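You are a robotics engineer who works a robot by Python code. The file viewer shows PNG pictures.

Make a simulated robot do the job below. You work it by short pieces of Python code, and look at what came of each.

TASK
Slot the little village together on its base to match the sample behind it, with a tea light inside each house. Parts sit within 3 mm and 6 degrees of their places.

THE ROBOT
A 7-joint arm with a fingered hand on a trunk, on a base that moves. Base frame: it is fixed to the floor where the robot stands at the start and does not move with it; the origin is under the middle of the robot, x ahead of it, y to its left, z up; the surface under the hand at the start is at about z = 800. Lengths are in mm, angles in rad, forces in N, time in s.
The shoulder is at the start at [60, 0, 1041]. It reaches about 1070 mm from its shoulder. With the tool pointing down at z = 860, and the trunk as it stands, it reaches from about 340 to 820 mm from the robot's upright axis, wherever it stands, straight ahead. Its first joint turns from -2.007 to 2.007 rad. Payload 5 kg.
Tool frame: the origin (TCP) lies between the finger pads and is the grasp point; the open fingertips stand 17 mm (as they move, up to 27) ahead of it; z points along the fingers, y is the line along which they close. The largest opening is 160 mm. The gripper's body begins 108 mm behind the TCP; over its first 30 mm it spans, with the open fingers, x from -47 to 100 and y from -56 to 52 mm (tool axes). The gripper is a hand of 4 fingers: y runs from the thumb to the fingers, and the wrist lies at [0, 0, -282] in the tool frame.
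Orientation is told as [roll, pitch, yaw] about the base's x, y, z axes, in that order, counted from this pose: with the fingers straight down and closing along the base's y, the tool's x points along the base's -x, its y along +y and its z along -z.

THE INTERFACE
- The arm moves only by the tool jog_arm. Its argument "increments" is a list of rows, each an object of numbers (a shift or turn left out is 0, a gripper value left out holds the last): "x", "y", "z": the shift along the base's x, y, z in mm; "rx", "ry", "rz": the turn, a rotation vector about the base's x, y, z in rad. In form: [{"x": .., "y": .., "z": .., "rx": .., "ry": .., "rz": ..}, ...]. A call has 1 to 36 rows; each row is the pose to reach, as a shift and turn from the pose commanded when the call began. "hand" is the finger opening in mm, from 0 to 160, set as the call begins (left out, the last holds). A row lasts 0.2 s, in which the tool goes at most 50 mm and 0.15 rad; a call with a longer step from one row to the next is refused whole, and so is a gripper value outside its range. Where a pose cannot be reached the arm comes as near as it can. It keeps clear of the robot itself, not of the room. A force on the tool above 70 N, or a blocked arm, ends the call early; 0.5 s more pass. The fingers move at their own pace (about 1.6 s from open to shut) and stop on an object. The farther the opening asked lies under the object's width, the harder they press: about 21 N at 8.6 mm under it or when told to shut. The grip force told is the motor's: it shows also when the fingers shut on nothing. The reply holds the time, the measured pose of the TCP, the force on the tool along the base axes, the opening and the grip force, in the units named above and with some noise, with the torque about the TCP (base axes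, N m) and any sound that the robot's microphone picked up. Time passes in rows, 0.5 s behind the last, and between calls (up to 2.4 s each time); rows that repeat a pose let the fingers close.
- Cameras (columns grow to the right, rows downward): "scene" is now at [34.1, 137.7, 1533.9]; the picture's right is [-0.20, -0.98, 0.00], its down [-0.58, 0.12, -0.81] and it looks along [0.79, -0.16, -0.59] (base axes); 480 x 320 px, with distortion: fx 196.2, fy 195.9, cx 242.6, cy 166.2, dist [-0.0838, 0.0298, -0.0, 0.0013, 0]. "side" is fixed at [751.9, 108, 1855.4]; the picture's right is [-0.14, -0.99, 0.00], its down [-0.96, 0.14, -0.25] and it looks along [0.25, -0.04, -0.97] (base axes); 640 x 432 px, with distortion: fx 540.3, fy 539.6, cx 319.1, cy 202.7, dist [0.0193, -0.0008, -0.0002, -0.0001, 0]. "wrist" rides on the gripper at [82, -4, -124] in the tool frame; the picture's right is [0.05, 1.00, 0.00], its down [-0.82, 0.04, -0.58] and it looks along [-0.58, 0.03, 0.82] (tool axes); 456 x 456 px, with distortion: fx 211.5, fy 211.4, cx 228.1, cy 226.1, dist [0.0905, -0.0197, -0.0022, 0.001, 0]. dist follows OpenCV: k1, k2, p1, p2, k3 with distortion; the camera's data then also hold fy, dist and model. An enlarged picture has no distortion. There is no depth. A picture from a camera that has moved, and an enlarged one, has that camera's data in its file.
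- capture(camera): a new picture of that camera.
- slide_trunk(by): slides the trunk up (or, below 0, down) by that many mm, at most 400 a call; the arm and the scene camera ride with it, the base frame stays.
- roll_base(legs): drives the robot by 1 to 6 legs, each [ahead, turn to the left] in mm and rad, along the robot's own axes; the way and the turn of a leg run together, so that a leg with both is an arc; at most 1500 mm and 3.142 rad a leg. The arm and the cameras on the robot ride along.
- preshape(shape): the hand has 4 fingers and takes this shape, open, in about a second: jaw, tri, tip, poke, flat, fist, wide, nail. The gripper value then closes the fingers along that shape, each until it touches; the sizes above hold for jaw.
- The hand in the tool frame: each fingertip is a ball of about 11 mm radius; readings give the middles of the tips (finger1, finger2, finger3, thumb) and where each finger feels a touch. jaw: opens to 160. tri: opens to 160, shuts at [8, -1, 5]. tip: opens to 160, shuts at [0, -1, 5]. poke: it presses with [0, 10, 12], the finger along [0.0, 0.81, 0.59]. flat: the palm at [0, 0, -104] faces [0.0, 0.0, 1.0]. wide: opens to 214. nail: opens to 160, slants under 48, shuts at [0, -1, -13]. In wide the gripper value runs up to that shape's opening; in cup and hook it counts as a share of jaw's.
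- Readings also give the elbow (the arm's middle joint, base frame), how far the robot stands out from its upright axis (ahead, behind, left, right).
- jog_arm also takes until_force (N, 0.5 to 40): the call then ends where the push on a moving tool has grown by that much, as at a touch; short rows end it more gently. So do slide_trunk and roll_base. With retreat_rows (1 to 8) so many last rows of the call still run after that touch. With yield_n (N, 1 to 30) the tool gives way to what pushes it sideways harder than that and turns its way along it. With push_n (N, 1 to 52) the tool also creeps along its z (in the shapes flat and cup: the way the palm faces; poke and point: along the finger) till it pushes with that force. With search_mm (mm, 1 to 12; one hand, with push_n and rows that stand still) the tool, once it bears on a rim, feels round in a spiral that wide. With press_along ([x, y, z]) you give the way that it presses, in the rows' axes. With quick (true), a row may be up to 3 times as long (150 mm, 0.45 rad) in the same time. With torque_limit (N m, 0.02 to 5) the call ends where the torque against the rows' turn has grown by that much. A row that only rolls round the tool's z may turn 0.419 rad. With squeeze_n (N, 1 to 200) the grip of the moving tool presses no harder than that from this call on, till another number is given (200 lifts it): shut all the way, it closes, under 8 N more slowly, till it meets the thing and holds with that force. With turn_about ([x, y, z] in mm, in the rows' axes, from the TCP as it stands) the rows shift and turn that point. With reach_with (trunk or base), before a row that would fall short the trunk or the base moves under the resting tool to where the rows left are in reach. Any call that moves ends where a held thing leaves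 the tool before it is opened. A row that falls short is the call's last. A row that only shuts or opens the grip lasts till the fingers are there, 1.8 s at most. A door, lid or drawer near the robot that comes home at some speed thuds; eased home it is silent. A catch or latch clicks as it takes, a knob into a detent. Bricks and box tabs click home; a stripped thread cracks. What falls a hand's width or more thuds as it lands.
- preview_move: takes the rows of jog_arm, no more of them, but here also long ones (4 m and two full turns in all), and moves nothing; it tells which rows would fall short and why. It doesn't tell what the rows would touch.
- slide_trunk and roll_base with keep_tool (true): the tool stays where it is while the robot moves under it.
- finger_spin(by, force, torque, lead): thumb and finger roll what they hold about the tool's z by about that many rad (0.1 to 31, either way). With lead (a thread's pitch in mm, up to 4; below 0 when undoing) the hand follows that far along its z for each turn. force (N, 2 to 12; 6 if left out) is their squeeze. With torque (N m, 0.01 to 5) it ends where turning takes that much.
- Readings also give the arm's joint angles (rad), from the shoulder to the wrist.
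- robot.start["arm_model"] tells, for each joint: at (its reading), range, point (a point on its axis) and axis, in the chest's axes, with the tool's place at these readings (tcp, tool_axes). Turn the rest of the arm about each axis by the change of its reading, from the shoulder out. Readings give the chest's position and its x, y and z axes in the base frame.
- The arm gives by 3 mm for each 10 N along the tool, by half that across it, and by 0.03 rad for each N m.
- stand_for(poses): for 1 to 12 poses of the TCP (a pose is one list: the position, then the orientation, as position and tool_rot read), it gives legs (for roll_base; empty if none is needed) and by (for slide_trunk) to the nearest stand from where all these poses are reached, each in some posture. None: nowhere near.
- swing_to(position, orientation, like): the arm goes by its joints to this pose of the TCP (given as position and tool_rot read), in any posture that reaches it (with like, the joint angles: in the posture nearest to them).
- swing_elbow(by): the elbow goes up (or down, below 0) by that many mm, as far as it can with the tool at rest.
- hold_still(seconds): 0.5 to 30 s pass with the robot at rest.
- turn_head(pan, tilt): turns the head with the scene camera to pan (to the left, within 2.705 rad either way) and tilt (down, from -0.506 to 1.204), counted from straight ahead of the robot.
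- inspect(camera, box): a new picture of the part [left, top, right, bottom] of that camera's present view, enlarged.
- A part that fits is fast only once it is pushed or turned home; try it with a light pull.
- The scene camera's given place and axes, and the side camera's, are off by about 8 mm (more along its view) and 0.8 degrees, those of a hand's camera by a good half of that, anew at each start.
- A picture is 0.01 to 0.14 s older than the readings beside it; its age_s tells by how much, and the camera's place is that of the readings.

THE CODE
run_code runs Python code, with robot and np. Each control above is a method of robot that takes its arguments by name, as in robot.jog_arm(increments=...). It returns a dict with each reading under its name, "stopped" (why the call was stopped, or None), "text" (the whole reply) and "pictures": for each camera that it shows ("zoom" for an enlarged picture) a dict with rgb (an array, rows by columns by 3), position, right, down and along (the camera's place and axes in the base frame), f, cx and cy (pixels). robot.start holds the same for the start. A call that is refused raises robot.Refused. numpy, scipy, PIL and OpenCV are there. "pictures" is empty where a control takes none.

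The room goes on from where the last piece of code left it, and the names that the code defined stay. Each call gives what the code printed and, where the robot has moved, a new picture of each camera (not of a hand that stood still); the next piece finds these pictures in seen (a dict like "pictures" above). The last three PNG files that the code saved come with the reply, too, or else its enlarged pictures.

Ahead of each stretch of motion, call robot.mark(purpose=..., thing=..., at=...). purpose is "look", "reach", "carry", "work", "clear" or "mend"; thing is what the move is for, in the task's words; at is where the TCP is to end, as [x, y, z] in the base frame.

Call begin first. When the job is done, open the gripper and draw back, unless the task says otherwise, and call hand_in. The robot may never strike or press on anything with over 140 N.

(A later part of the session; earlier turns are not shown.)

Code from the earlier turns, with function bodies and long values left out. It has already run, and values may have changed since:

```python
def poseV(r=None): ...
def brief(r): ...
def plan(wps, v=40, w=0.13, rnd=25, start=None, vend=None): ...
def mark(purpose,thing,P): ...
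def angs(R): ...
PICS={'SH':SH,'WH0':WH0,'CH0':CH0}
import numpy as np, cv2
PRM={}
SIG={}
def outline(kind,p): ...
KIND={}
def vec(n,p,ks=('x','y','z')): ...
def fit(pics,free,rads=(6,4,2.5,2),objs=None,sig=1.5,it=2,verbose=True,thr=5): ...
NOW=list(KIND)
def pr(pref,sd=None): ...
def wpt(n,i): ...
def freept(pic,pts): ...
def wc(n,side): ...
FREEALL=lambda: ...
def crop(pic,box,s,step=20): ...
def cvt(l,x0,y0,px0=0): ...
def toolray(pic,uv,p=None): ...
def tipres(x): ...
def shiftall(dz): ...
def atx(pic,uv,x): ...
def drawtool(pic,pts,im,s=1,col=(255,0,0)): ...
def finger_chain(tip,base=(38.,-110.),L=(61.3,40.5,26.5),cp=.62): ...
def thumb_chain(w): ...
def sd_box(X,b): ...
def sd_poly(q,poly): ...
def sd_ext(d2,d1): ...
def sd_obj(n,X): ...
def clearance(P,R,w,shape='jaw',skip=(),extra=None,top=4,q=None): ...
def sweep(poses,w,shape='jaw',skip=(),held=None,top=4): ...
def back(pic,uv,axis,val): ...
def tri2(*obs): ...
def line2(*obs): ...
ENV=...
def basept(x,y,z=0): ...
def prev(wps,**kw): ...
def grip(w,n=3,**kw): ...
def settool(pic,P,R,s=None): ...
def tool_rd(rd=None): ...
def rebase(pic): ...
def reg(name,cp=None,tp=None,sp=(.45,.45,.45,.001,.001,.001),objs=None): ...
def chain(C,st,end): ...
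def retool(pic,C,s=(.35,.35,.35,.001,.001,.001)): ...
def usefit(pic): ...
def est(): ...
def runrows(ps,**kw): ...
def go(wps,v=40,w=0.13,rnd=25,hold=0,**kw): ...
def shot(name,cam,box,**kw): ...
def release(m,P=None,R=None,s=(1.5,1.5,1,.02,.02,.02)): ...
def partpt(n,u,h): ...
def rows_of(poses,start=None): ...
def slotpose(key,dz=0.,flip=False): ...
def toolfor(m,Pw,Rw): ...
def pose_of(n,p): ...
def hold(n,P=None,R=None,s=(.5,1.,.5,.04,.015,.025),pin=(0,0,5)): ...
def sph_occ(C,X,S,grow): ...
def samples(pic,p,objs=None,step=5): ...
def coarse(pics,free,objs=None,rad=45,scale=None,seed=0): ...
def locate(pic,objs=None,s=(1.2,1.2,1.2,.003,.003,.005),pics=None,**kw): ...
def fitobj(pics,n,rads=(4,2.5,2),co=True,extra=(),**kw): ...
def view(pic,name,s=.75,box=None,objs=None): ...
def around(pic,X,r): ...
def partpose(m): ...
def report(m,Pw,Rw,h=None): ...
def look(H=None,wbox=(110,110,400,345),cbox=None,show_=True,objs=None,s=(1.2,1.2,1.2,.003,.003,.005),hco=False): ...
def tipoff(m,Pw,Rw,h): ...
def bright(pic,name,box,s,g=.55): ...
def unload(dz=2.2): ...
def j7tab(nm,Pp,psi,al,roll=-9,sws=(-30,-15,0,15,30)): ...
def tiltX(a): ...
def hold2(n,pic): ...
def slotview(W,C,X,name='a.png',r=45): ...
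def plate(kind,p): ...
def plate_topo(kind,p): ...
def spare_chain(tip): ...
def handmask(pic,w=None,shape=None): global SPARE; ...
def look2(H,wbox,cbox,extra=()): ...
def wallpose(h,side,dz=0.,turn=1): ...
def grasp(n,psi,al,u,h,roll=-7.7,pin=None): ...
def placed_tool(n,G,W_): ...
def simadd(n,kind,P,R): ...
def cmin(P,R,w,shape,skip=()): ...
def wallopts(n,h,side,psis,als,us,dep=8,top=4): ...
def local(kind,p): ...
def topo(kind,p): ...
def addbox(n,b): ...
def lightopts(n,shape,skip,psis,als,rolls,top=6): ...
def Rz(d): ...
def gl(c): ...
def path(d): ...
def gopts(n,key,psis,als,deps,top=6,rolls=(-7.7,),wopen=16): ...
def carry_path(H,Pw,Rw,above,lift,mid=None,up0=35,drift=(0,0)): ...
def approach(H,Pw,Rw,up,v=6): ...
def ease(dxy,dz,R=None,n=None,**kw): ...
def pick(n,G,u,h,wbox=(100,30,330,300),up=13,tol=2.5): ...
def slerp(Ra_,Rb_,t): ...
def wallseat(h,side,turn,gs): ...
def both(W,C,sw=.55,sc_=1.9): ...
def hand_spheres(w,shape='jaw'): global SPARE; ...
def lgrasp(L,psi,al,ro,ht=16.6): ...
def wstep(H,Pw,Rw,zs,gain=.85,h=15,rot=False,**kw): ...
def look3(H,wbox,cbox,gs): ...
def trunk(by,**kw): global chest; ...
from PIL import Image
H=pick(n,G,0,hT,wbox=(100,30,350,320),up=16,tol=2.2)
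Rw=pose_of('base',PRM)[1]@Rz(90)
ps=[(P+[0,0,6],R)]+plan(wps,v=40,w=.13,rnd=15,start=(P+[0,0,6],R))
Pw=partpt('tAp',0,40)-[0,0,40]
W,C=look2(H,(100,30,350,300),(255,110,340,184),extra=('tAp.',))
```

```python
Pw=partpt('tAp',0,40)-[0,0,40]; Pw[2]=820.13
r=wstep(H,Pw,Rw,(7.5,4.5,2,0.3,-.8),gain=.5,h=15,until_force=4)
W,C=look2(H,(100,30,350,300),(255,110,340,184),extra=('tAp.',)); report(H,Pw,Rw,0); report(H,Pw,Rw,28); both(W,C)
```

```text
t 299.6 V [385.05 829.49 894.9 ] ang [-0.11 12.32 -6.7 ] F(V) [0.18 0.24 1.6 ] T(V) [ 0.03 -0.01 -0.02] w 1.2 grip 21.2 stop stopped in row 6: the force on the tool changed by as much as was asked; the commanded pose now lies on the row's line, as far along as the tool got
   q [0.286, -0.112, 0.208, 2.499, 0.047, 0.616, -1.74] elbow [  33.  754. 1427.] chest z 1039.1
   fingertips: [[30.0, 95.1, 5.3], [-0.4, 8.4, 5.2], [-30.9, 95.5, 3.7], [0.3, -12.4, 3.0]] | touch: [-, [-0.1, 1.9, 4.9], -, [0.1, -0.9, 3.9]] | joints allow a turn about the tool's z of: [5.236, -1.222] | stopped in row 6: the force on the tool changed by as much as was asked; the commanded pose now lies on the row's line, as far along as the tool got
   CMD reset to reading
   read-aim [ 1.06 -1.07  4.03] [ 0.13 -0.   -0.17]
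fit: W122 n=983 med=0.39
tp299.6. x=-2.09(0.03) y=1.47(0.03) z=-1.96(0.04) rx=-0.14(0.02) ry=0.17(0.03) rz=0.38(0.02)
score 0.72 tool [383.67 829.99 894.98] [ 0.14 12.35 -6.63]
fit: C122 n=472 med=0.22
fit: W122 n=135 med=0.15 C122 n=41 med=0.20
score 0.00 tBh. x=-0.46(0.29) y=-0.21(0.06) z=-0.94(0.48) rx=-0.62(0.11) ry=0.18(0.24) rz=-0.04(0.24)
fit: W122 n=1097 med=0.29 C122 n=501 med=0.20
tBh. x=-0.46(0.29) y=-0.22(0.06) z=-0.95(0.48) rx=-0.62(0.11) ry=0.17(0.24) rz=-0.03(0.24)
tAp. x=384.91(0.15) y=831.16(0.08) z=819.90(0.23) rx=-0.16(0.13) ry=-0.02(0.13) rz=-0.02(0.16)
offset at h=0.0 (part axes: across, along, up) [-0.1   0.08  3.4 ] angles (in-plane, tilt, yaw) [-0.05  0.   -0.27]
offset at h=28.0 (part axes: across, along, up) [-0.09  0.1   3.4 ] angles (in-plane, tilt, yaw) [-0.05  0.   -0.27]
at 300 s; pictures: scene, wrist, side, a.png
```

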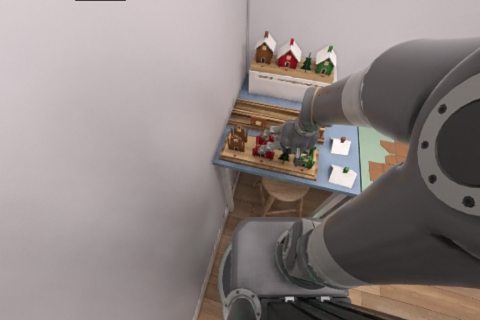

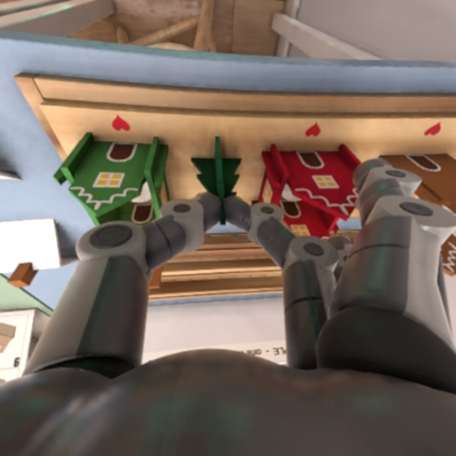

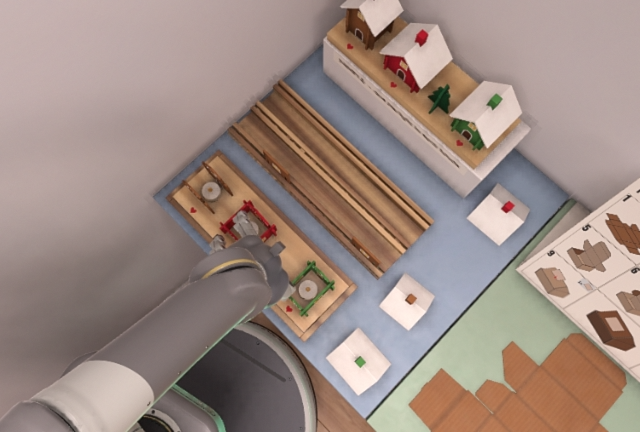

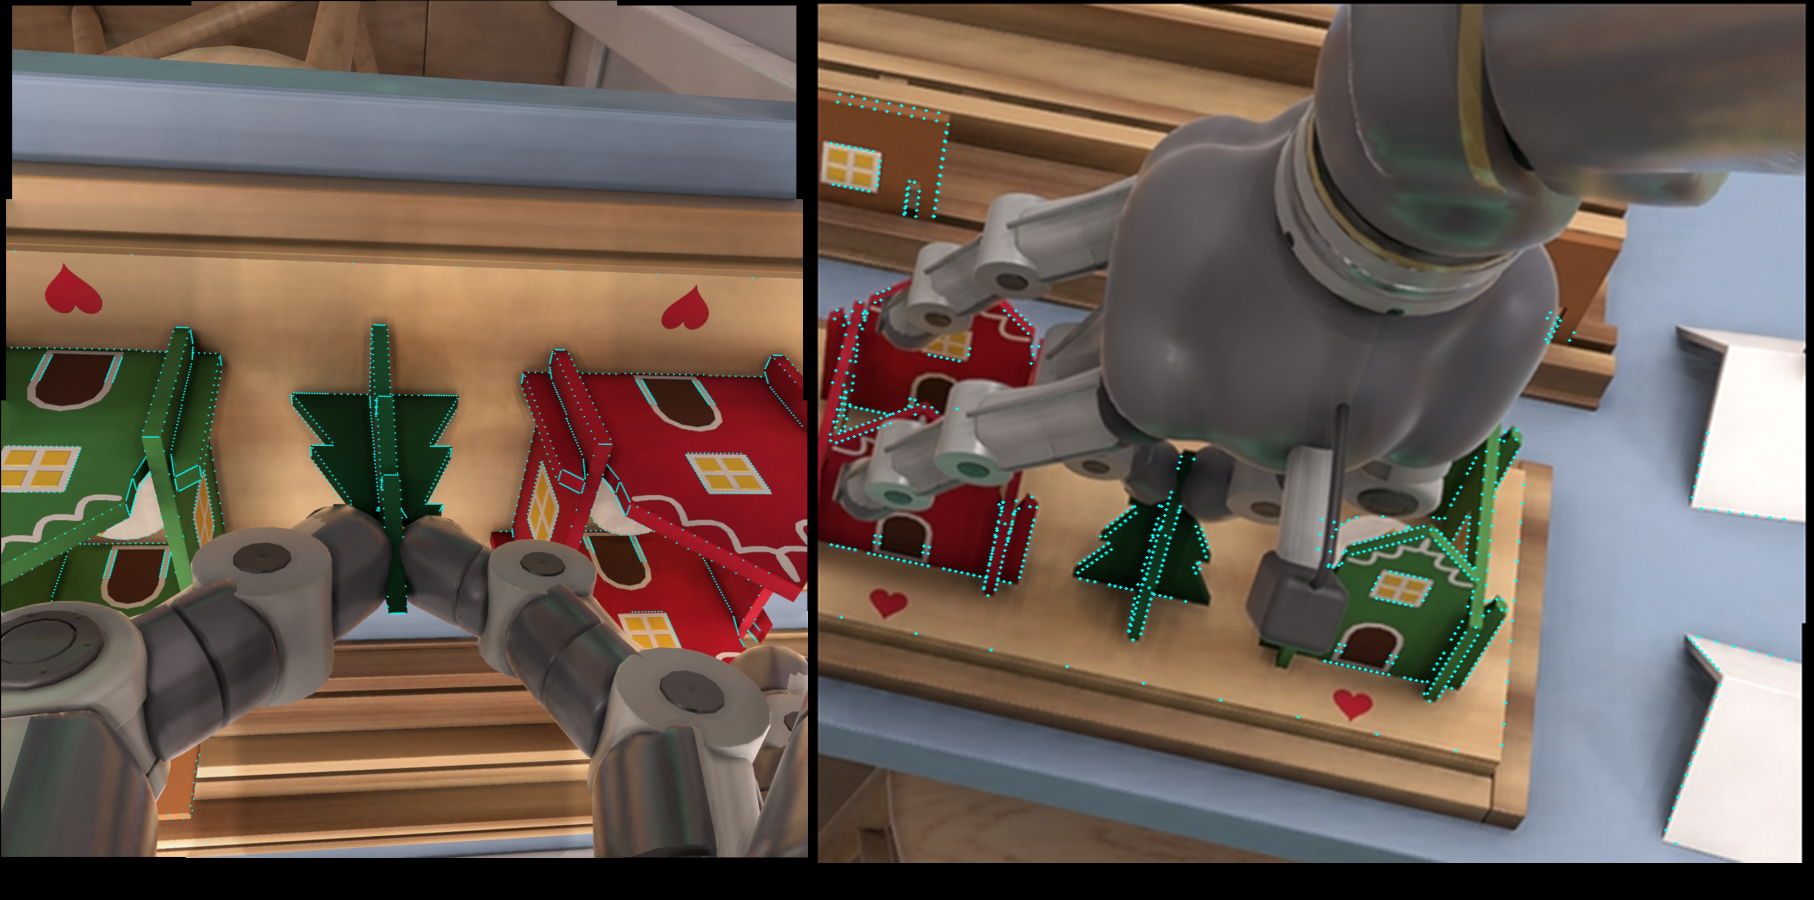

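```python
Pb=partpose(H)[0]; release(H,np.r_[Pb[:2],820.13],Rw,s=(.5,.5,2,.01,.01,.01)); unload(.5); P,R=est()
mark('clear','tree (upper half)',P+[0,0,30])
r=runrows([(P+[0,0,z],R) for z in(1.2,2,5,16,30)],hand=16)
pcs=look(None,wbox=(100,30,350,300),cbox=(255,110,340,184),objs=[m for m in NOW if m!='tBp']); W,C=pcs
sd=fit(pcs,['tBp.','tAp.',W['tp']+'.'],rads=(4,3,2,1.5)); usefit(W); pr(['tBp.','tAp.'],sd); both(W,C)
```

```text
t 301.1 V [384.19 829.51 925.7 ] ang [-0.11 12.32 -6.7 ] F(V) [ 0.13 -1.34 -0.9 ] T(V) [0. 0. 0.] w 15.8 grip 0.1 stop None
   q [0.284, -0.178, 0.199, 2.463, 0.007, 0.735, -1.761] elbow [   3.  755. 1426.] chest z 1039.1
   fingertips: [[30.3, 121.7, -10.6], [-0.9, 18.2, 6.2], [-29.7, 124.2, -14.6], [0.1, -20.8, 4.3]] | joints allow a turn about the tool's z of: [5.061, -1.396]
   read-aim [ 1.11 -0.71  0.77] [ 0.05  0.06 -0.15]
fit: W123 n=1426 med=0.42
tp301.1. x=-2.57(0.04) y=1.64(0.04) z=-1.54(0.04) rx=-0.20(0.02) ry=0.17(0.03) rz=0.33(0.01)
score 0.76 tool [383.19 830.16 925.41] [ 0.1  12.36 -6.57]
fit: C123 n=556 med=0.25
fit: W123 n=1541 med=0.33 C123 n=558 med=0.21
tBp. x=385.07(0.23) y=830.59(0.07) z=819.93(0.63) rx=0.08(0.26) ry=0.28(0.08) rz=90.19(0.19)
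tAp. x=385.10(0.14) y=831.07(0.08) z=819.97(0.24) rx=0.07(0.11) ry=0.02(0.10) rz=-0.18(0.16)
at 301 s; pictures: scene, wrist, side, a.png
```

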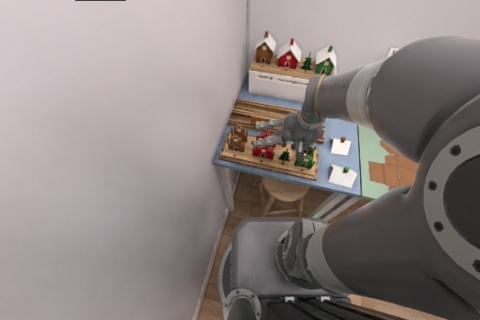

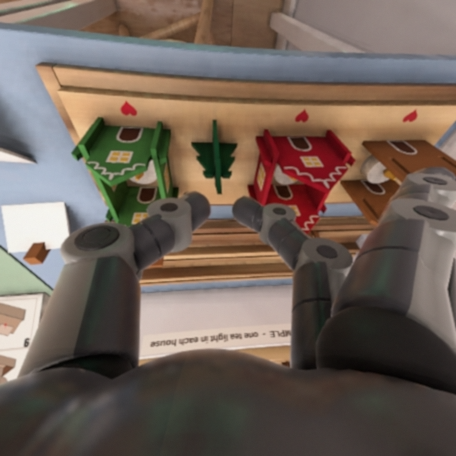

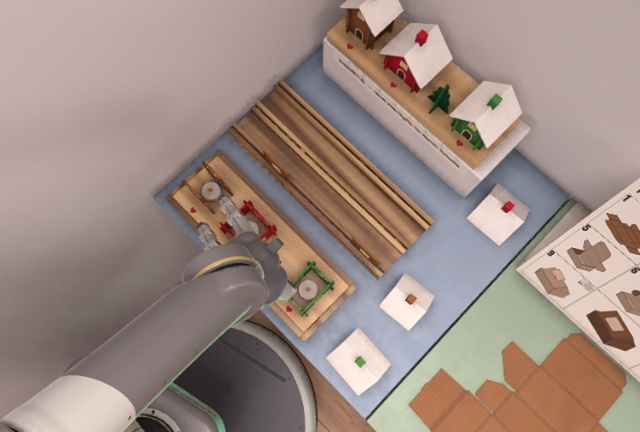

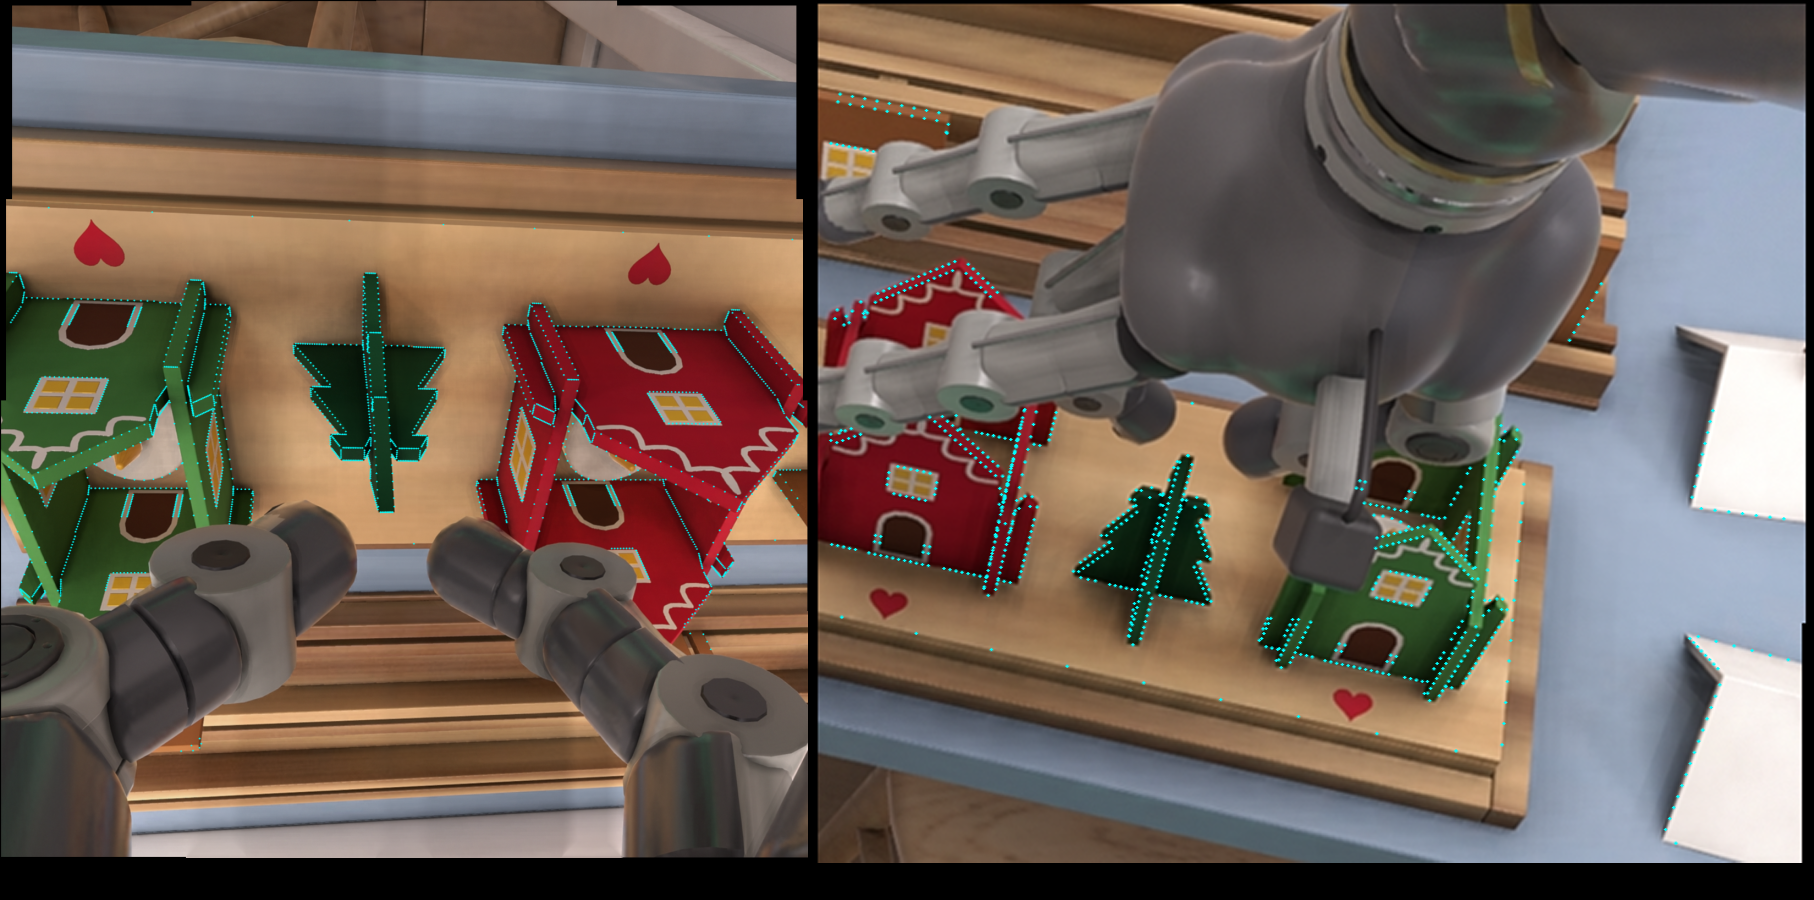

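```python
print({k_:round(v,2) for k_,v in PRM.items() if k_.startswith('wB') or k_.startswith('gB') })
print(outline(KIND['wB1'],PRM)); print(outline(KIND['gB1p'],PRM))
for nn in('wB1','wB2'):
    for side in(1,-1):
        wallopts(nn,'B',side,(-90,-270),(-25,-15,0,15,25),(-8,0,8),dep=7,top=3)
print(ENV)
```

```text
{'gB.hw': 34.16, 'gB.sc': 25.12, 'gB.sb': 34.7, 'gB.pk': 103.79, 'gB.sl': 1.0, 'gB.cz': 65.94, 'gB.ww': 8.18, 'gB.wh': 8.32, 'gB.wz': 71.91, 'wB.hw': 34.16, 'wB.sc': 25.14, 'wB.sb': 35.96, 'wB.H': 70.69, 'wB.ww': 11.11, 'wB.wh': 11.1, 'wB.wz': 37.23, 'wB1.x': 532.52, 'wB1.y': 968.36, 'wB1.z': 801.48, 'wB1.rx': 0.0, 'wB1.ry': -0.0, 'wB1.rz': 0.0, 'wB2.x': 532.92, 'wB2.y': 727.21, 'wB2.z': 801.6, 'wB2.rx': -0.0, 'wB2.ry': 0.0, 'wB2.rz': 0.0, 'gB1.x': 662.84, 'gB1.y': 1041.97, 'gB1.z': 817.42, 'gB1.rx': -0.0, 'gB1.ry': -0.0, 'gB1.rz': 0.0, 'gB2.x': 663.32, 'gB2.y': 841.31, 'gB2.z': 817.64, 'gB2.rx': 0.0, 'gB2.ry': 0.0, 'gB2.rz': 0.0, 'gB2h.x': 0.3, 'gB2h.y': -1.6, 'gB2h.z': -1.09, 'gB2h.rx': -0.01, 'gB2h.ry': 0.0, 'gB2h.rz': 0.01, 'gB2p.x': 431.54, 'gB2p.y': 1026.62, 'gB2p.z': 820.54, 'gB2p.rx': 0.0, 'gB2p.ry': 0.0, 'gB2p.rz': 0.0, 'gB1h.x': -0.38, 'gB1h.y': 1.17, 'gB1h.z': -0.77, 'gB1h.rx': 0.02, 'gB1h.ry': 0.01, 'gB1h.rz': -0.0, 'gB1p.x': 381.3, 'gB1p.y': 1025.98, 'gB1p.z': 820.33, 'gB1p.rx': -0.0, 'gB1p.ry': -0.0, 'gB1p.rz': 0.0}
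[[ 20.81   0.  ]
 [ 22.81   4.99]
 [ 22.81  35.96]
 [ 27.46  35.96]
 [ 27.46   4.99]
 [ 29.46   0.  ]
 [ 34.16   0.  ]
 [ 34.16  70.69]
 [-34.16  70.69]
 [-34.16   0.  ]
 [-29.46   0.  ]
 [-27.46   4.99]
 [-27.46  35.96]
 [-22.81  35.96]
 [-22.81   4.99]
 [-20.81   0.  ]]
[[ 13.15 -12.87]
 [ 13.16 -12.86]
 [ 13.16   0.  ]
 [ 34.16   0.  ]
 [ 34.16  69.77]
 [ 29.44  74.47]
 [ 27.45  65.94]
 [ 27.45  34.7 ]
 [ 22.8   34.7 ]
 [ 22.8   65.94]
 [ 20.8   74.47]
 [ 20.8   83.07]
 [  0.   103.79]
 [-20.8   83.07]
 [-20.8   74.47]
 [-22.8   65.94]
 [-22.8   34.7 ]
 [-27.45  34.7 ]
 [-27.45  65.94]
 [-29.44  74.47]
 [-34.16  69.77]
 [-34.16   0.  ]
 [-13.16   0.  ]
 [-13.16 -12.86]
 [-13.15 -12.87]]
wB1 B 1
   (-24.6, -90, -25, -8, -1, -180, (16.5, 'gR1p', 'th.j1'), (-24.6, 'wall', 'wrist'))
   (-24.6, -90, -25, 0, -1, -180, (18.6, 'gR1p', 'th.j1'), (-24.6, 'wall', 'wrist'))
   (-24.6, -90, -25, 8, -1, -180, (21.9, 'gR1p', 'th.j1'), (-24.6, 'wall', 'wrist'))
wB1 B -1
   (-5.1, -90, 0, -8, -1, -180, (26.2, 'gR1p', 'th.j1'), (-5.1, 'gR2p', 'f-30.2'))
   (-5.3, -90, 0, 8, -1, -180, (26.3, 'gB2p', 'th.j1'), (-5.3, 'gR1p', 'f+30.2'))
   (-5.6, -90, -15, -8, -1, -180, (19.8, 'gR1p', 'th.j1'), (-5.6, 'gB1p', 'th.1'))
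wB2 B 1
   (-24.6, -90, -25, -8, -1, -180, (31.8, 'gG2p', 'th.j1'), (-24.6, 'wall', 'wrist'))
   (-24.6, -90, -25, 0, -1, -180, (27.0, 'gG2p', 'th.j1'), (-24.6, 'wall', 'wrist'))
   (-24.6, -90, -25, 8, -1, -180, (22.6, 'gG2p', 'th.j1'), (-24.6, 'wall', 'wrist'))
wB2 B -1
   (-5.1, -90, 0, -8, -1, -180, (21.0, 'gG2p', 'th.j1'), (-5.1, 'gR2p', 'f-30.2'))
   (-5.3, -90, 0, 8, -1, -180, (14.4, 'gG2p', 'th.j1'), (-5.3, 'gR1p', 'f+30.2'))
   (-5.6, -90, -15, -8, -1, -180, (27.7, 'gG2p', 'th.j1'), (-5.6, 'gB1p', 'th.1'))
{'wall': (-500, 1500, 1115.5, 1300, 0, 2500), 'table': (319, 919, -100, 1114, 700, 799.4), 'ped': (759.5, 900, 665.8, 1067, 790, 926.2), 'sbase': (762.5, 886, 688, 1061, 920, 951), 'sG': (778, 875, 695, 783, 950, 1060), 'sR': (782, 870, 848, 951, 950, 1062), 'sB': (788, 866, 968, 1055, 950, 1077), 'sT': (777, 832, 789, 844, 950, 1035), 'rackfloor': (518.5, 677.5, 675, 1110, 790, 803.5), 'rail1': (520.8, 544.7, 675, 1110, 790, 817.5), 'rail2': (585.8, 610, 675, 1110, 790, 819.7), 'rail3': (651.2, 675.5, 675, 1110, 790, 825.5)}
at 301 s; pictures: none, as the robot has not moved
```

```python
for nm,p in PICS.items():
    rd=p.get('reading')
    if rd and rd.get('shape')=='jaw' and nm.startswith('W'):
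        print(nm,rd['time_s'],rd['width'],rd['grasp_force'],rd.get('fingertips'),rd.get('touch'),angs(poseV(rd)[1]))
PINJ=np.array([0,-.7,5.])
Hw=PRM['wB.H']
for nn,side,turn in(('wB1',1,1),('wB2',-1,-1)):
  for roll in(0,-4.5):
    for al in (0,):
      G=grasp(nn,-90,al,0,Hw-5.5,roll,pin=PINJ)
      print(nn,roll,al,'pick',clearance(*G,25,'jaw',skip=(nn,),top=2))
      for dz in(22,18,15):
        T=placed_tool(nn,G,wallpose('B',side,dz,turn)); print('   ',dz,angs(T[1]),clearance(*T,2,'jaw',skip=(nn,),top=4),'| open',clearance(*T,12,'jaw',skip=(nn,),top=3))
```

```text
WH0 0.0 160.3 0.1 [[30.1, 90.0, 7.7], [0.1, 89.6, 7.4], [-30.4, 89.5, 6.9], [-0.1, -92.1, 4.4]] None [53.52 -0.06 -0.06]
WH1 35.2 160.3 0.0 [[30.8, 90.1, 6.4], [-0.4, 89.9, 6.1], [-29.6, 90.6, 5.4], [-0.1, -92.1, 4.4]] None [ 8.94 -0.    0.06]
WH2 39.8 52.4 0.0 [[30.4, 36.4, 5.7], [0.9, 37.1, 6.6], [-29.9, 36.4, 5.7], [0.5, -39.2, 4.5]] None [-119.69    0.11    0.23]
WH3 41.3 49.5 0.2 [[29.7, 34.7, 6.3], [0.3, 35.0, 5.8], [-29.5, 34.3, 5.5], [-0.1, -37.3, 3.8]] None [-105.08    0.06   -0.06]
WH4 48.6 27.1 7.8 [[30.2, 20.0, 4.5], [-0.2, 28.1, 7.1], [-30.1, 20.2, 4.9], [0.3, -26.0, 3.3]] [None, [0.5, 18.9, 6.9], None, [0.4, -15.6, 4.6]] [-0.23  0.29 -0.23]
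WH5 50.7 27.1 8.4 [[30.2, 20.0, 4.5], [-0.5, 27.6, 7.2], [-30.1, 20.2, 4.9], [0.3, -26.0, 3.3]] [None, [0.3, 19.1, 7.7], None, [1.7, -17.0, 5.4]] [-0.23  0.29 -0.23]
WH6 57.4 24.9 0.0 [[30.0, 22.8, 7.2], [0.5, 22.6, 5.8], [-30.1, 22.8, 7.3], [0.1, -25.6, 4.0]] None [-90.24 -15.07  -4.81]
WH7 60.5 0.0 21.0 [[30.5, -2.2, 2.2], [0.5, 10.7, 6.6], [-30.5, 6.4, 5.0], [0.1, -10.3, 3.2]] [None, [0.1, 3.3, 5.5], [-31.6, 1.9, 10.5], [0.0, -0.4, 4.3]] [-89.66 -14.67  -5.1 ]
WH8 63.1 18.8 0.0 [[30.2, 18.5, 5.5], [0.2, 18.4, 5.9], [-30.5, 18.9, 5.6], [0.0, -22.3, 4.9]] None [-89.66 -15.07  -7.96]
WH9 67.9 1.3 20.8 [[29.8, 8.6, 6.5], [0.8, 9.2, 5.2], [-29.6, 7.8, 5.3], [0.3, -13.3, 2.9]] [[30.1, 1.4, 5.2], [-0.8, 1.1, 5.2], [-29.8, -0.4, 4.8], [0.3, -4.0, 4.9]] [-89.78 -15.07  -8.02]
W11 69.6 1.3 20.8 [[29.8, 8.6, 6.5], [0.8, 9.2, 5.2], [-29.6, 7.8, 5.3], [0.3, -13.3, 2.9]] [[29.6, 1.3, 4.7], [-0.2, 1.0, 4.6], [-30.4, -0.1, 4.6], [-0.5, -3.1, 3.8]] [-89.32 -15.07  -7.51]
W12 70.5 1.3 20.7 [[29.8, 8.6, 6.5], [0.8, 9.2, 5.2], [-29.6, 7.8, 5.3], [0.3, -13.3, 2.9]] [[29.7, 1.1, 4.8], [0.0, 0.6, 5.2], [-29.9, 0.5, 4.3], [0.0, -2.8, 4.3]] [-89.21 -14.9   -7.22]
W13 71.1 1.3 21.3 [[29.8, 8.6, 6.5], [0.8, 9.2, 5.2], [-29.6, 7.8, 5.3], [0.3, -13.3, 2.9]] [[29.9, 1.3, 4.9], [-0.1, 1.4, 4.5], [-29.9, 0.2, 5.2], [0.5, -3.1, 3.8]] [-89.21 -14.9   -7.22]
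W14 71.5 1.3 21.2 [[29.8, 8.6, 6.5], [0.8, 9.2, 5.2], [-29.6, 7.8, 5.3], [0.3, -13.3, 2.9]] [[30.1, 0.9, 5.4], [-0.1, 1.6, 4.7], [-30.1, -0.1, 4.7], [0.7, -2.6, 3.5]] [-89.21 -14.9   -7.22]
W15 73.0 1.3 21.4 [[29.8, 8.6, 6.5], [0.8, 9.2, 5.2], [-29.6, 7.8, 5.3], [0.3, -13.3, 2.9]] [[29.9, 1.1, 5.1], [0.8, 0.9, 5.3], [-30.1, -0.7, 5.9], [-0.3, -3.5, 4.1]] [-89.21 -14.9   -7.22]
W16 74.5 1.4 21.2 [[29.8, 8.6, 6.5], [0.8, 9.2, 5.2], [-29.6, 7.8, 5.3], [0.3, -13.3, 2.9]] [[29.9, 1.5, 4.8], [0.5, 1.0, 5.0], [-29.8, 0.6, 5.2], [0.1, -3.4, 4.3]] [-89.21 -15.01  -7.33]
wB1 0 0 pick [(37.8, 'gB2p', 'th.j1'), (38.2, 'wall', 'cam')]
    22 [ 0.17 -0.   -0.  ] [(3.1, 'wall', 'f-30.j1'), (3.3, 'gB2p', 'f-30.2'), (3.6, 'gB1p', 'f+30.2'), (46.9, 'l3p', 'th.2')] | open [(-0.6, 'wall', 'f-30.j1'), (6.6, 'gB2p', 'f-30.2'), (6.9, 'gB1p', 'f+30.2')]
    18 [ 0.17 -0.   -0.  ] [(0.4, 'gB2p', 'f-30.2'), (0.6, 'gB1p', 'f+30.2'), (3.1, 'wall', 'f-30.j1'), (43.0, 'l3p', 'th.2')] | open [(-0.6, 'wall', 'f-30.j1'), (3.8, 'gB2p', 'f-30.2'), (4.1, 'gB1p', 'f+30.2')]
    15 [ 0.17 -0.   -0.  ] [(-1.7, 'gB2p', 'f-30.2'), (-1.4, 'gB1p', 'f+30.2'), (3.1, 'wall', 'f-30.j1'), (40.0, 'l3p', 'th.2')] | open [(-0.6, 'wall', 'f-30.j1'), (1.7, 'gB2p', 'f-30.2'), (2.0, 'gB1p', 'f+30.2')]
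wB1 -4.5 0 pick [(32.4, 'gB2p', 'th.j1'), (34.4, 'gR1p', 'th.j1')]
    22 [ 0.17 -0.   -4.5 ] [(4.1, 'gB2p', 'f-30.2'), (4.4, 'gB1p', 'f+30.2'), (7.6, 'wall', 'f-30.0'), (46.1, 'l3p', 'th.2')] | open [(4.0, 'wall', 'f-30.0'), (7.6, 'gB2p', 'f-30.2'), (7.9, 'gB1p', 'f+30.2')]
    18 [ 0.17 -0.   -4.5 ] [(1.1, 'gB2p', 'f-30.2'), (1.3, 'gB1p', 'f+30.2'), (7.6, 'wall', 'f-30.0'), (42.1, 'l3p', 'th.2')] | open [(4.0, 'wall', 'f-30.0'), (4.8, 'gB2p', 'f-30.2'), (5.1, 'gB1p', 'f+30.2')]
    15 [ 0.17 -0.   -4.5 ] [(-1.0, 'gB2p', 'f-30.2'), (-0.7, 'gB1p', 'f+30.2'), (7.6, 'wall', 'f-30.0'), (39.2, 'l3p', 'th.2')] | open [(2.7, 'gB2p', 'f-30.2'), (3.0, 'gB1p', 'f+30.2'), (4.0, 'wall', 'f-30.0')]
wB2 0 0 pick [(26.1, 'gG2p', 'th.j1'), (37.6, 'wG2p', 'th.1')]
    22 [-179.83    0.      0.  ] [(3.4, 'gB1p', 'f-30.2'), (3.5, 'gB2p', 'f+30.2'), (38.6, 'gR2p', 'f-30.1'), (38.9, 'gR1p', 'f+30.1')] | open [(6.7, 'gB1p', 'f-30.2'), (6.8, 'gB2p', 'f+30.2'), (35.4, 'gR2p', 'f-30.1')]
    18 [-179.83    0.      0.  ] [(0.5, 'gB1p', 'f-30.2'), (0.6, 'gB2p', 'f+30.2'), (35.8, 'gR2p', 'f-30.1'), (36.1, 'gR1p', 'f+30.1')] | open [(3.9, 'gB1p', 'f-30.2'), (4.0, 'gB2p', 'f+30.2'), (32.5, 'gR2p', 'f-30.1')]
    15 [-179.83    0.      0.  ] [(-1.6, 'gB1p', 'f-30.2'), (-1.5, 'gB2p', 'f+30.2'), (33.7, 'gR2p', 'f-30.1'), (34.0, 'gR1p', 'f+30.1')] | open [(1.8, 'gB1p', 'f-30.2'), (1.9, 'gB2p', 'f+30.2'), (30.4, 'gR2p', 'f-30.1')]
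wB2 -4.5 0 pick [(20.8, 'gG2p', 'th.j1'), (33.2, 'wG2p', 'th.1')]
    22 [-179.83    0.     -4.5 ] [(4.2, 'gB1p', 'f-30.2'), (4.3, 'gB2p', 'f+30.2'), (39.8, 'gR2p', 'f-30.2'), (40.1, 'gR1p', 'f+30.2')] | open [(7.7, 'gB1p', 'f-30.2'), (7.8, 'gB2p', 'f+30.2'), (36.8, 'gR2p', 'f-30.2')]
    18 [-179.83    0.     -4.5 ] [(1.2, 'gB1p', 'f-30.2'), (1.3, 'gB2p', 'f+30.2'), (37.0, 'gR2p', 'f-30.2'), (37.2, 'gR1p', 'f+30.2')] | open [(4.9, 'gB1p', 'f-30.2'), (5.0, 'gB2p', 'f+30.2'), (33.8, 'gR2p', 'f-30.2')]
    15 [-179.83    0.     -4.5 ] [(-0.9, 'gB1p', 'f-30.2'), (-0.8, 'gB2p', 'f+30.2'), (34.9, 'gR2p', 'f-30.2'), (35.1, 'gR1p', 'f+30.2')] | open [(2.8, 'gB1p', 'f-30.2'), (2.9, 'gB2p', 'f+30.2'), (31.6, 'gR2p', 'f-30.2')]
at 301 s; pictures: none, as the robot has not moved
```

```python
PINJ=np.array([0,-.6,5.]); n='wB1'; hW=PRM['wB.H']-5.2
G=grasp(n,-90,0,0,hW,-7.2,pin=PINJ); Pg,Rg=G
for dz in(20,17,15):
    T=placed_tool(n,G,wallpose('B',1,dz,1)); print(dz,T[0],clearance(*T,2,'jaw',skip=(n,),top=4),'| open',clearance(*T,14,'jaw',skip=(n,),top=4))
P,R=est()
hov=Pg+[0,0,50]
wps=[(P+[12,6,28],slerp(R,Rg,.08)),(np.array([490,915,962.]),slerp(R,Rg,.7)),(hov,Rg)]
ps=plan(wps,v=40,w=.14,rnd=15,start=(P,R)); print(len(ps)); print(sweep(ps,16,'tipO',top=4))
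for w_ in(160,120,80,40): print(w_,clearance(hov,Rg,w_,'jaw',top=3))
print(clearance(hov,Rg,160,'tipO',top=3))
prev(wps,w=.14); j7tab('place',T[0],0,0,-7.2)
```

```text
20 [ 406.49 1051.38  910.67] [(3.2, 'gB2p', 'f-30.2'), (3.4, 'gB1p', 'f+30.2'), (10.4, 'wall', 'f-30.0'), (43.9, 'l3p', 'th.2')] | open [(6.2, 'wall', 'f-30.0'), (7.7, 'gB2p', 'f-30.2'), (8.0, 'gB1p', 'f+30.2'), (42.1, 'l3p', 'th.2')]
17 [ 406.49 1051.38  907.67] [(0.9, 'gB2p', 'f-30.2'), (1.2, 'gB1p', 'f+30.2'), (10.4, 'wall', 'f-30.0'), (40.9, 'l3p', 'th.2')] | open [(5.6, 'gB2p', 'f-30.2'), (5.9, 'gB1p', 'f+30.2'), (6.2, 'wall', 'f-30.0'), (39.1, 'l3p', 'th.2')]
15 [ 406.49 1051.38  905.67] [(-0.4, 'gB2p', 'f-30.2'), (-0.2, 'gB1p', 'f+30.2'), (10.4, 'wall', 'f-30.0'), (38.9, 'l3p', 'th.2')] | open [(4.2, 'gB2p', 'f-30.2'), (4.5, 'gB1p', 'f+30.2'), (6.2, 'wall', 'f-30.0'), (37.1, 'l3p', 'th.2')]
14
[(22.7, 'tBp', 'th.2', 0), (33.9, 'wB1', 'th.2', 13), (38.2, 'wall', 'cam', 13), (42.8, 'gR1p', 'th.2', 7)]
160 [(16.7, 'gB2p', 'th.2'), (22.7, 'gR1p', 'th.2'), (30.5, 'wR2p', 'th.2')]
120 [(27.5, 'gB2p', 'th.2'), (30.3, 'gR1p', 'th.2'), (35.1, 'wR2p', 'th.2')]
80 [(38.2, 'wall', 'cam'), (43.4, 'gB2p', 'th.2'), (44.0, 'gR1p', 'th.2')]
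40 [(38.1, 'wB1', 'th.2'), (38.2, 'wall', 'cam'), (56.6, 'gB2p', 'th.j2')]
[(16.7, 'gB2p', 'th.2'), (22.7, 'gR1p', 'th.2'), (30.5, 'wR2p', 'th.2')]
every row is in reach
place 0 0 -30: j7 -0.74 j6 1.05 elY 705 | -15: j7 -0.99 j6 0.96 elY 760 | 0: j7 -1.29 j6 0.95 elY 823 | 15: j7 -1.59 j6 1.03 elY 889 | 30: j7 -1.86 j6 1.18 elY 955
at 301 s; pictures: scene, wrist, side
```

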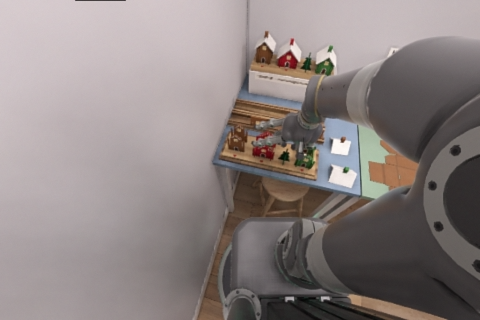

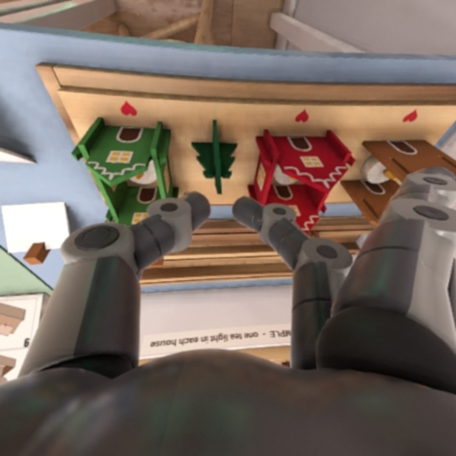

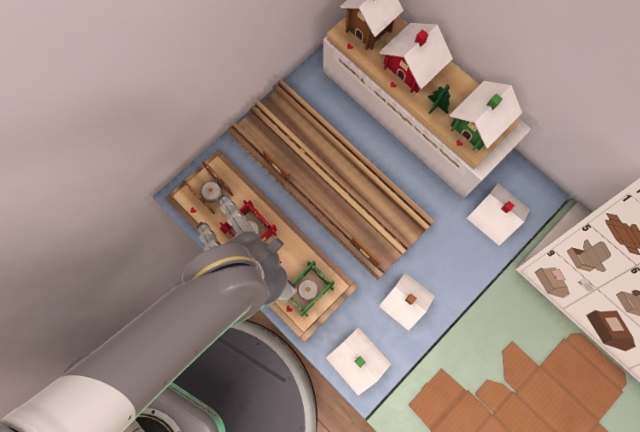

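```python
hov=Pg+[3,-3,66]
wps=[(P+[12,6,28],slerp(R,Rg,.08)),(np.array([490,915,962.]),slerp(R,Rg,.7)),(hov,Rg)]
mark('reach','brown side wall',Pg)
r=go(wps,v=40,w=.14,rnd=15)
assert not r['stopped']
r=brief(robot.preshape(shape='jaw'))
P,R=est(); e_=Pg+[0,0,27]
r=runrows([(P+(e_-P)*s_,Rg) for s_ in(.04,.12,.25,.42,.62,.8,.93,1.)],hand=22)
pcs=look(None,wbox=(110,60,400,345),cbox=(205,105,300,170)); W,C=pcs
sd=fit(pcs,[n+'.',W['tp']+'.'],rads=(3,2,1.5)); usefit(W); pr([n+'.'],sd); both(W,C); print(est()[0]-grasp(n,-90,0,0,hW,-7.2,pin=PINJ)[0])
```

```text
t 304.4 V [536.67 966.07 939.2 ] ang [-89.84  -0.    -7.28] F(V) [-0.18  0.26  0.6 ] T(V) [-0.01 -0.01  0.04] w 15.7 grip 0.0 stop None
   q [0.091, 0.342, 0.346, 1.806, -0.504, 1.063, 0.309] elbow [ 199.  784. 1393.] chest z 1039.1
   fingertips: [[29.9, 125.0, -14.9], [-0.9, 18.2, 6.2], [-29.7, 124.2, -14.6], [0.1, -20.8, 4.3]] | joints allow a turn about the tool's z of: [4.712, -3.665]
   read-aim [2.1  0.25 0.7 ] [-0.    0.06  0.05]
t 305.3 V [536.87 966.17 938.9 ] ang [-89.78   0.    -7.45] F(V) [ 0.04 -0.28  0.6 ] T(V) [0.   0.   0.04] w 160.2 grip 0.0 stop None
   q [0.091, 0.342, 0.346, 1.806, -0.504, 1.061, 0.309] elbow [ 196.  784. 1392.] chest z 1039.1
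   fingertips: [[29.7, 91.9, 5.7], [-0.3, 87.0, 7.9], [-30.3, 92.1, 6.4], [-0.4, -88.8, 6.5]]
t 307.4 V [533.78 967.21 898.5 ] ang [-89.89  -0.    -7.39] F(V) [0.52 0.36 0.6 ] T(V) [ 0.01 -0.03  0.  ] w 36.9 grip 0.0 stop None
   q [0.099, 0.391, 0.363, 1.854, -0.522, 0.958, 0.391] elbow [ 213.  785. 1384.] chest z 1039.1
   fingertips: [[30.5, 24.1, 7.2], [0.0, 23.6, 6.2], [-30.3, 23.4, 8.1], [0.6, -38.9, 5.0]] | joints allow a turn about the tool's z of: [4.712, -3.665]
   read-aim [ 2.46 -1.67 -0.51] [-0.02 -0.04 -0.01]
fit: W124 n=657 med=0.33
tp307.4. x=-1.66(0.05) y=2.42(0.07) z=-1.98(0.15) rx=-0.20(0.03) ry=0.16(0.05) rz=0.54(0.01)
score 0.76 tool [533.17 969.2  898.53] [-89.65   0.02  -7.37]
fit: C124 n=900 med=0.27
fit: W124 n=645 med=0.26 C124 n=889 med=0.26
wB1. x=532.06(0.14) y=968.34(0.24) z=801.30(0.31) rx=0.17(0.19) ry=0.20(0.10) rz=0.15(0.07)
[ 0.77  0.93 26.41]
at 308 s; pictures: scene, wrist, side
```

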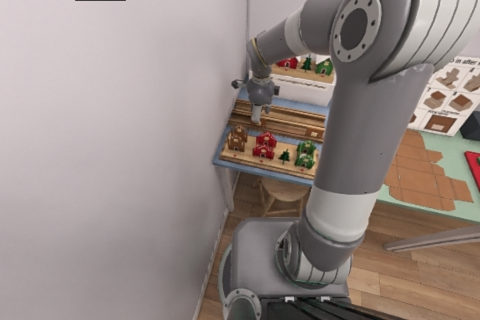

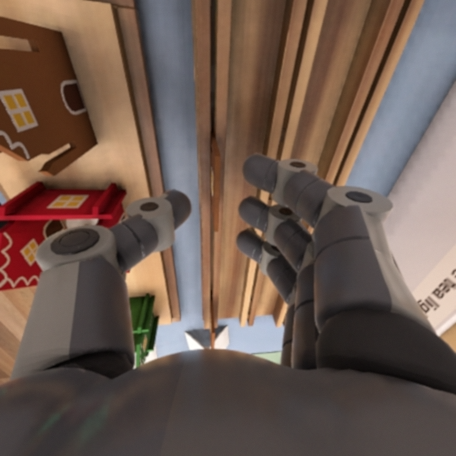

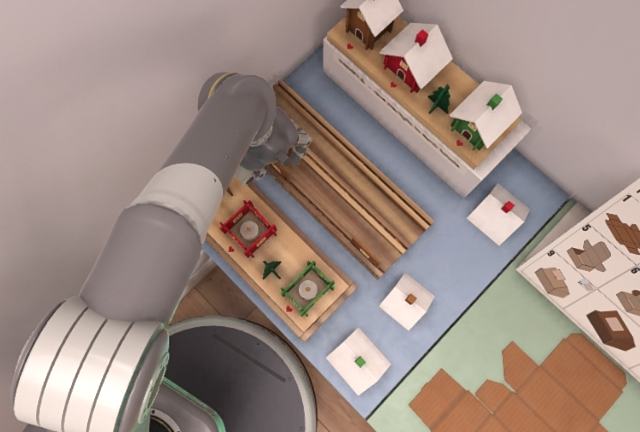

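View /tmp/a.png

```text
The path /tmp/a.png does not exist. Please provide a valid path.
```

```python
import os; print(os.getcwd(), os.path.getsize('a.png'))
im=Image.open('a.png'); print(im.size); im.resize((im.size[0]*3//4,im.size[1]*3//4),Image.LANCZOS).save('b.png')
```

```text
/workdir/runs/start0 1632740
(2040, 900)
at 308 s; pictures: b.png
```

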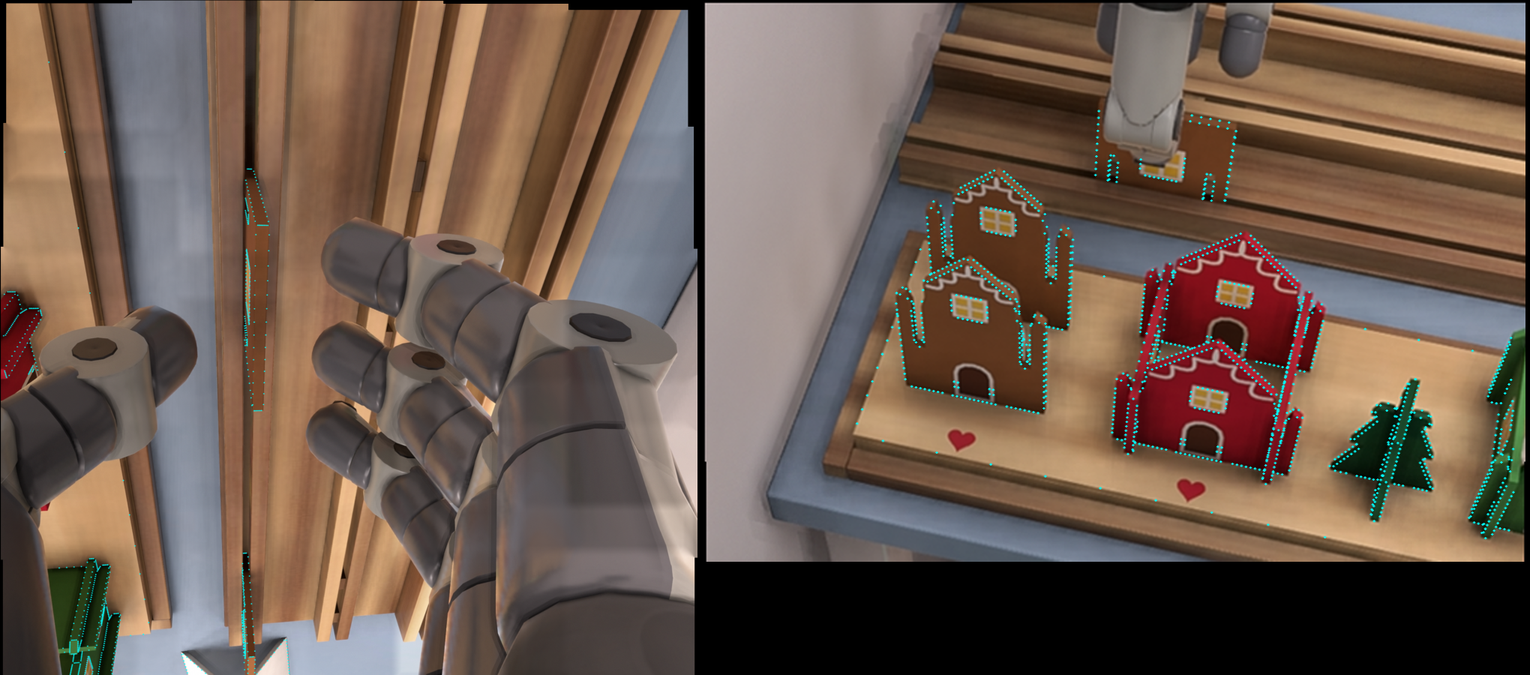

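```python
def pickJ(n,G,u,h,wbox=(110,60,400,345),up=13,tol=2.5):
    Pg,Rg=G
    r=go([(Pg+[0,0,up],Rg),(Pg,Rg)],v=12,rnd=4)
    pcs=look(None,wbox=wbox); P,R=est(); e=P+R@PINJ-partpt(n,u,h); print('pinch error',e)
    assert np.abs(e).max()<tol and not r['stopped'] and np.linalg.norm(r['ft_force'])<3
    r=runrows([(P-e*[.8,.8,.7],R)]*4,hand=0)
    pcs=look(None,wbox=wbox,objs=[m for m in NOW if m!=n]); H=hold2(n,pcs[0]); view(pcs[0],'a.png',0.5); P,R=est(); print(P-Pg, partpose(H)[0]-vec(n,PRM))
    return H
G=grasp(n,-90,0,0,hW,-7.2,pin=PINJ); Pg,Rg=G
H=pickJ(n,(Pg+[-.3,-.4,.5],Rg),0,hW,up=14)
```

```text
t 308.9 V [532.95 966.08 873.5 ] ang [-90.3   -0.52  -7.1 ] F(V) [-0.43  0.94  0.6 ] T(V) [-0.03 -0.02 -0.01] w 21.5 grip 0.0 stop None
   q [0.094, 0.424, 0.351, 1.881, -0.513, 0.887, 0.431] elbow [ 227.  790. 1378.] chest z 1039.1
   fingertips: [[29.6, 20.8, 6.6], [-0.4, 21.7, 5.8], [-30.6, 21.1, 6.5], [0.5, -23.6, 4.3]] | joints allow a turn about the tool's z of: [4.538, -3.84]
   read-aim [ 1.74 -2.06  0.75] [ 0.32 -0.17 -0.49]
fit: W125 n=431 med=0.26
tp308.9. x=-1.86(0.04) y=2.21(0.09) z=-2.40(0.18) rx=0.00(0.04) ry=0.06(0.06) rz=0.33(0.01)
score 0.77 tool [531.9  967.67 872.19] [-90.09  -0.4   -7.15]
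pinch error [-0.36 -0.44  0.37]
t 310.7 V [534.42 966.73 872.1 ] ang [-90.35  -0.46  -7.22] F(V) [-0.7  0.4  0.3] T(V) [ 0.    0.   -0.03] w 0.2 grip 21.5 stop None
   q [0.094, 0.426, 0.351, 1.88, -0.513, 0.887, 0.431] elbow [ 227.  790. 1378.] chest z 1039.1
   mean force: [0.0, 0.59, 0.23] | fingertips: [[30.6, 9.1, 7.1], [0.2, 10.7, 6.8], [-29.4, 10.0, 6.6], [-0.5, -11.7, 4.2]] | touch: [[30.5, 1.1, 6.1], [0.3, 2.5, 5.0], [-30.4, 2.3, 4.8], [0.7, -1.7, 5.0]] | joints allow a turn about the tool's z of: [4.538, -3.84]
   read-aim [ 2.26 -1.93  0.12] [ 0.07 -0.05 -0.27]
fit: W126 n=209 med=0.28
tp310.7. x=-1.52(0.18) y=2.20(0.14) z=-2.37(0.50) rx=0.07(0.09) ry=0.00(0.11) rz=0.26(0.04)
score 0.80 tool [532.52 968.01 871.96] [-90.17  -0.46  -7.21]
fit: W126 n=99 med=0.25
score 0.73 wB1h. x=0.32(0.21) y=1.33(0.05) z=-0.33(0.45) rx=1.29(0.12) ry=-0.20(0.27) rz=-0.33(0.11)
[ 0.55  0.28 -0.36] [-0.2   0.04  0.54]
at 311 s; pictures: scene, wrist, side, a.png
```

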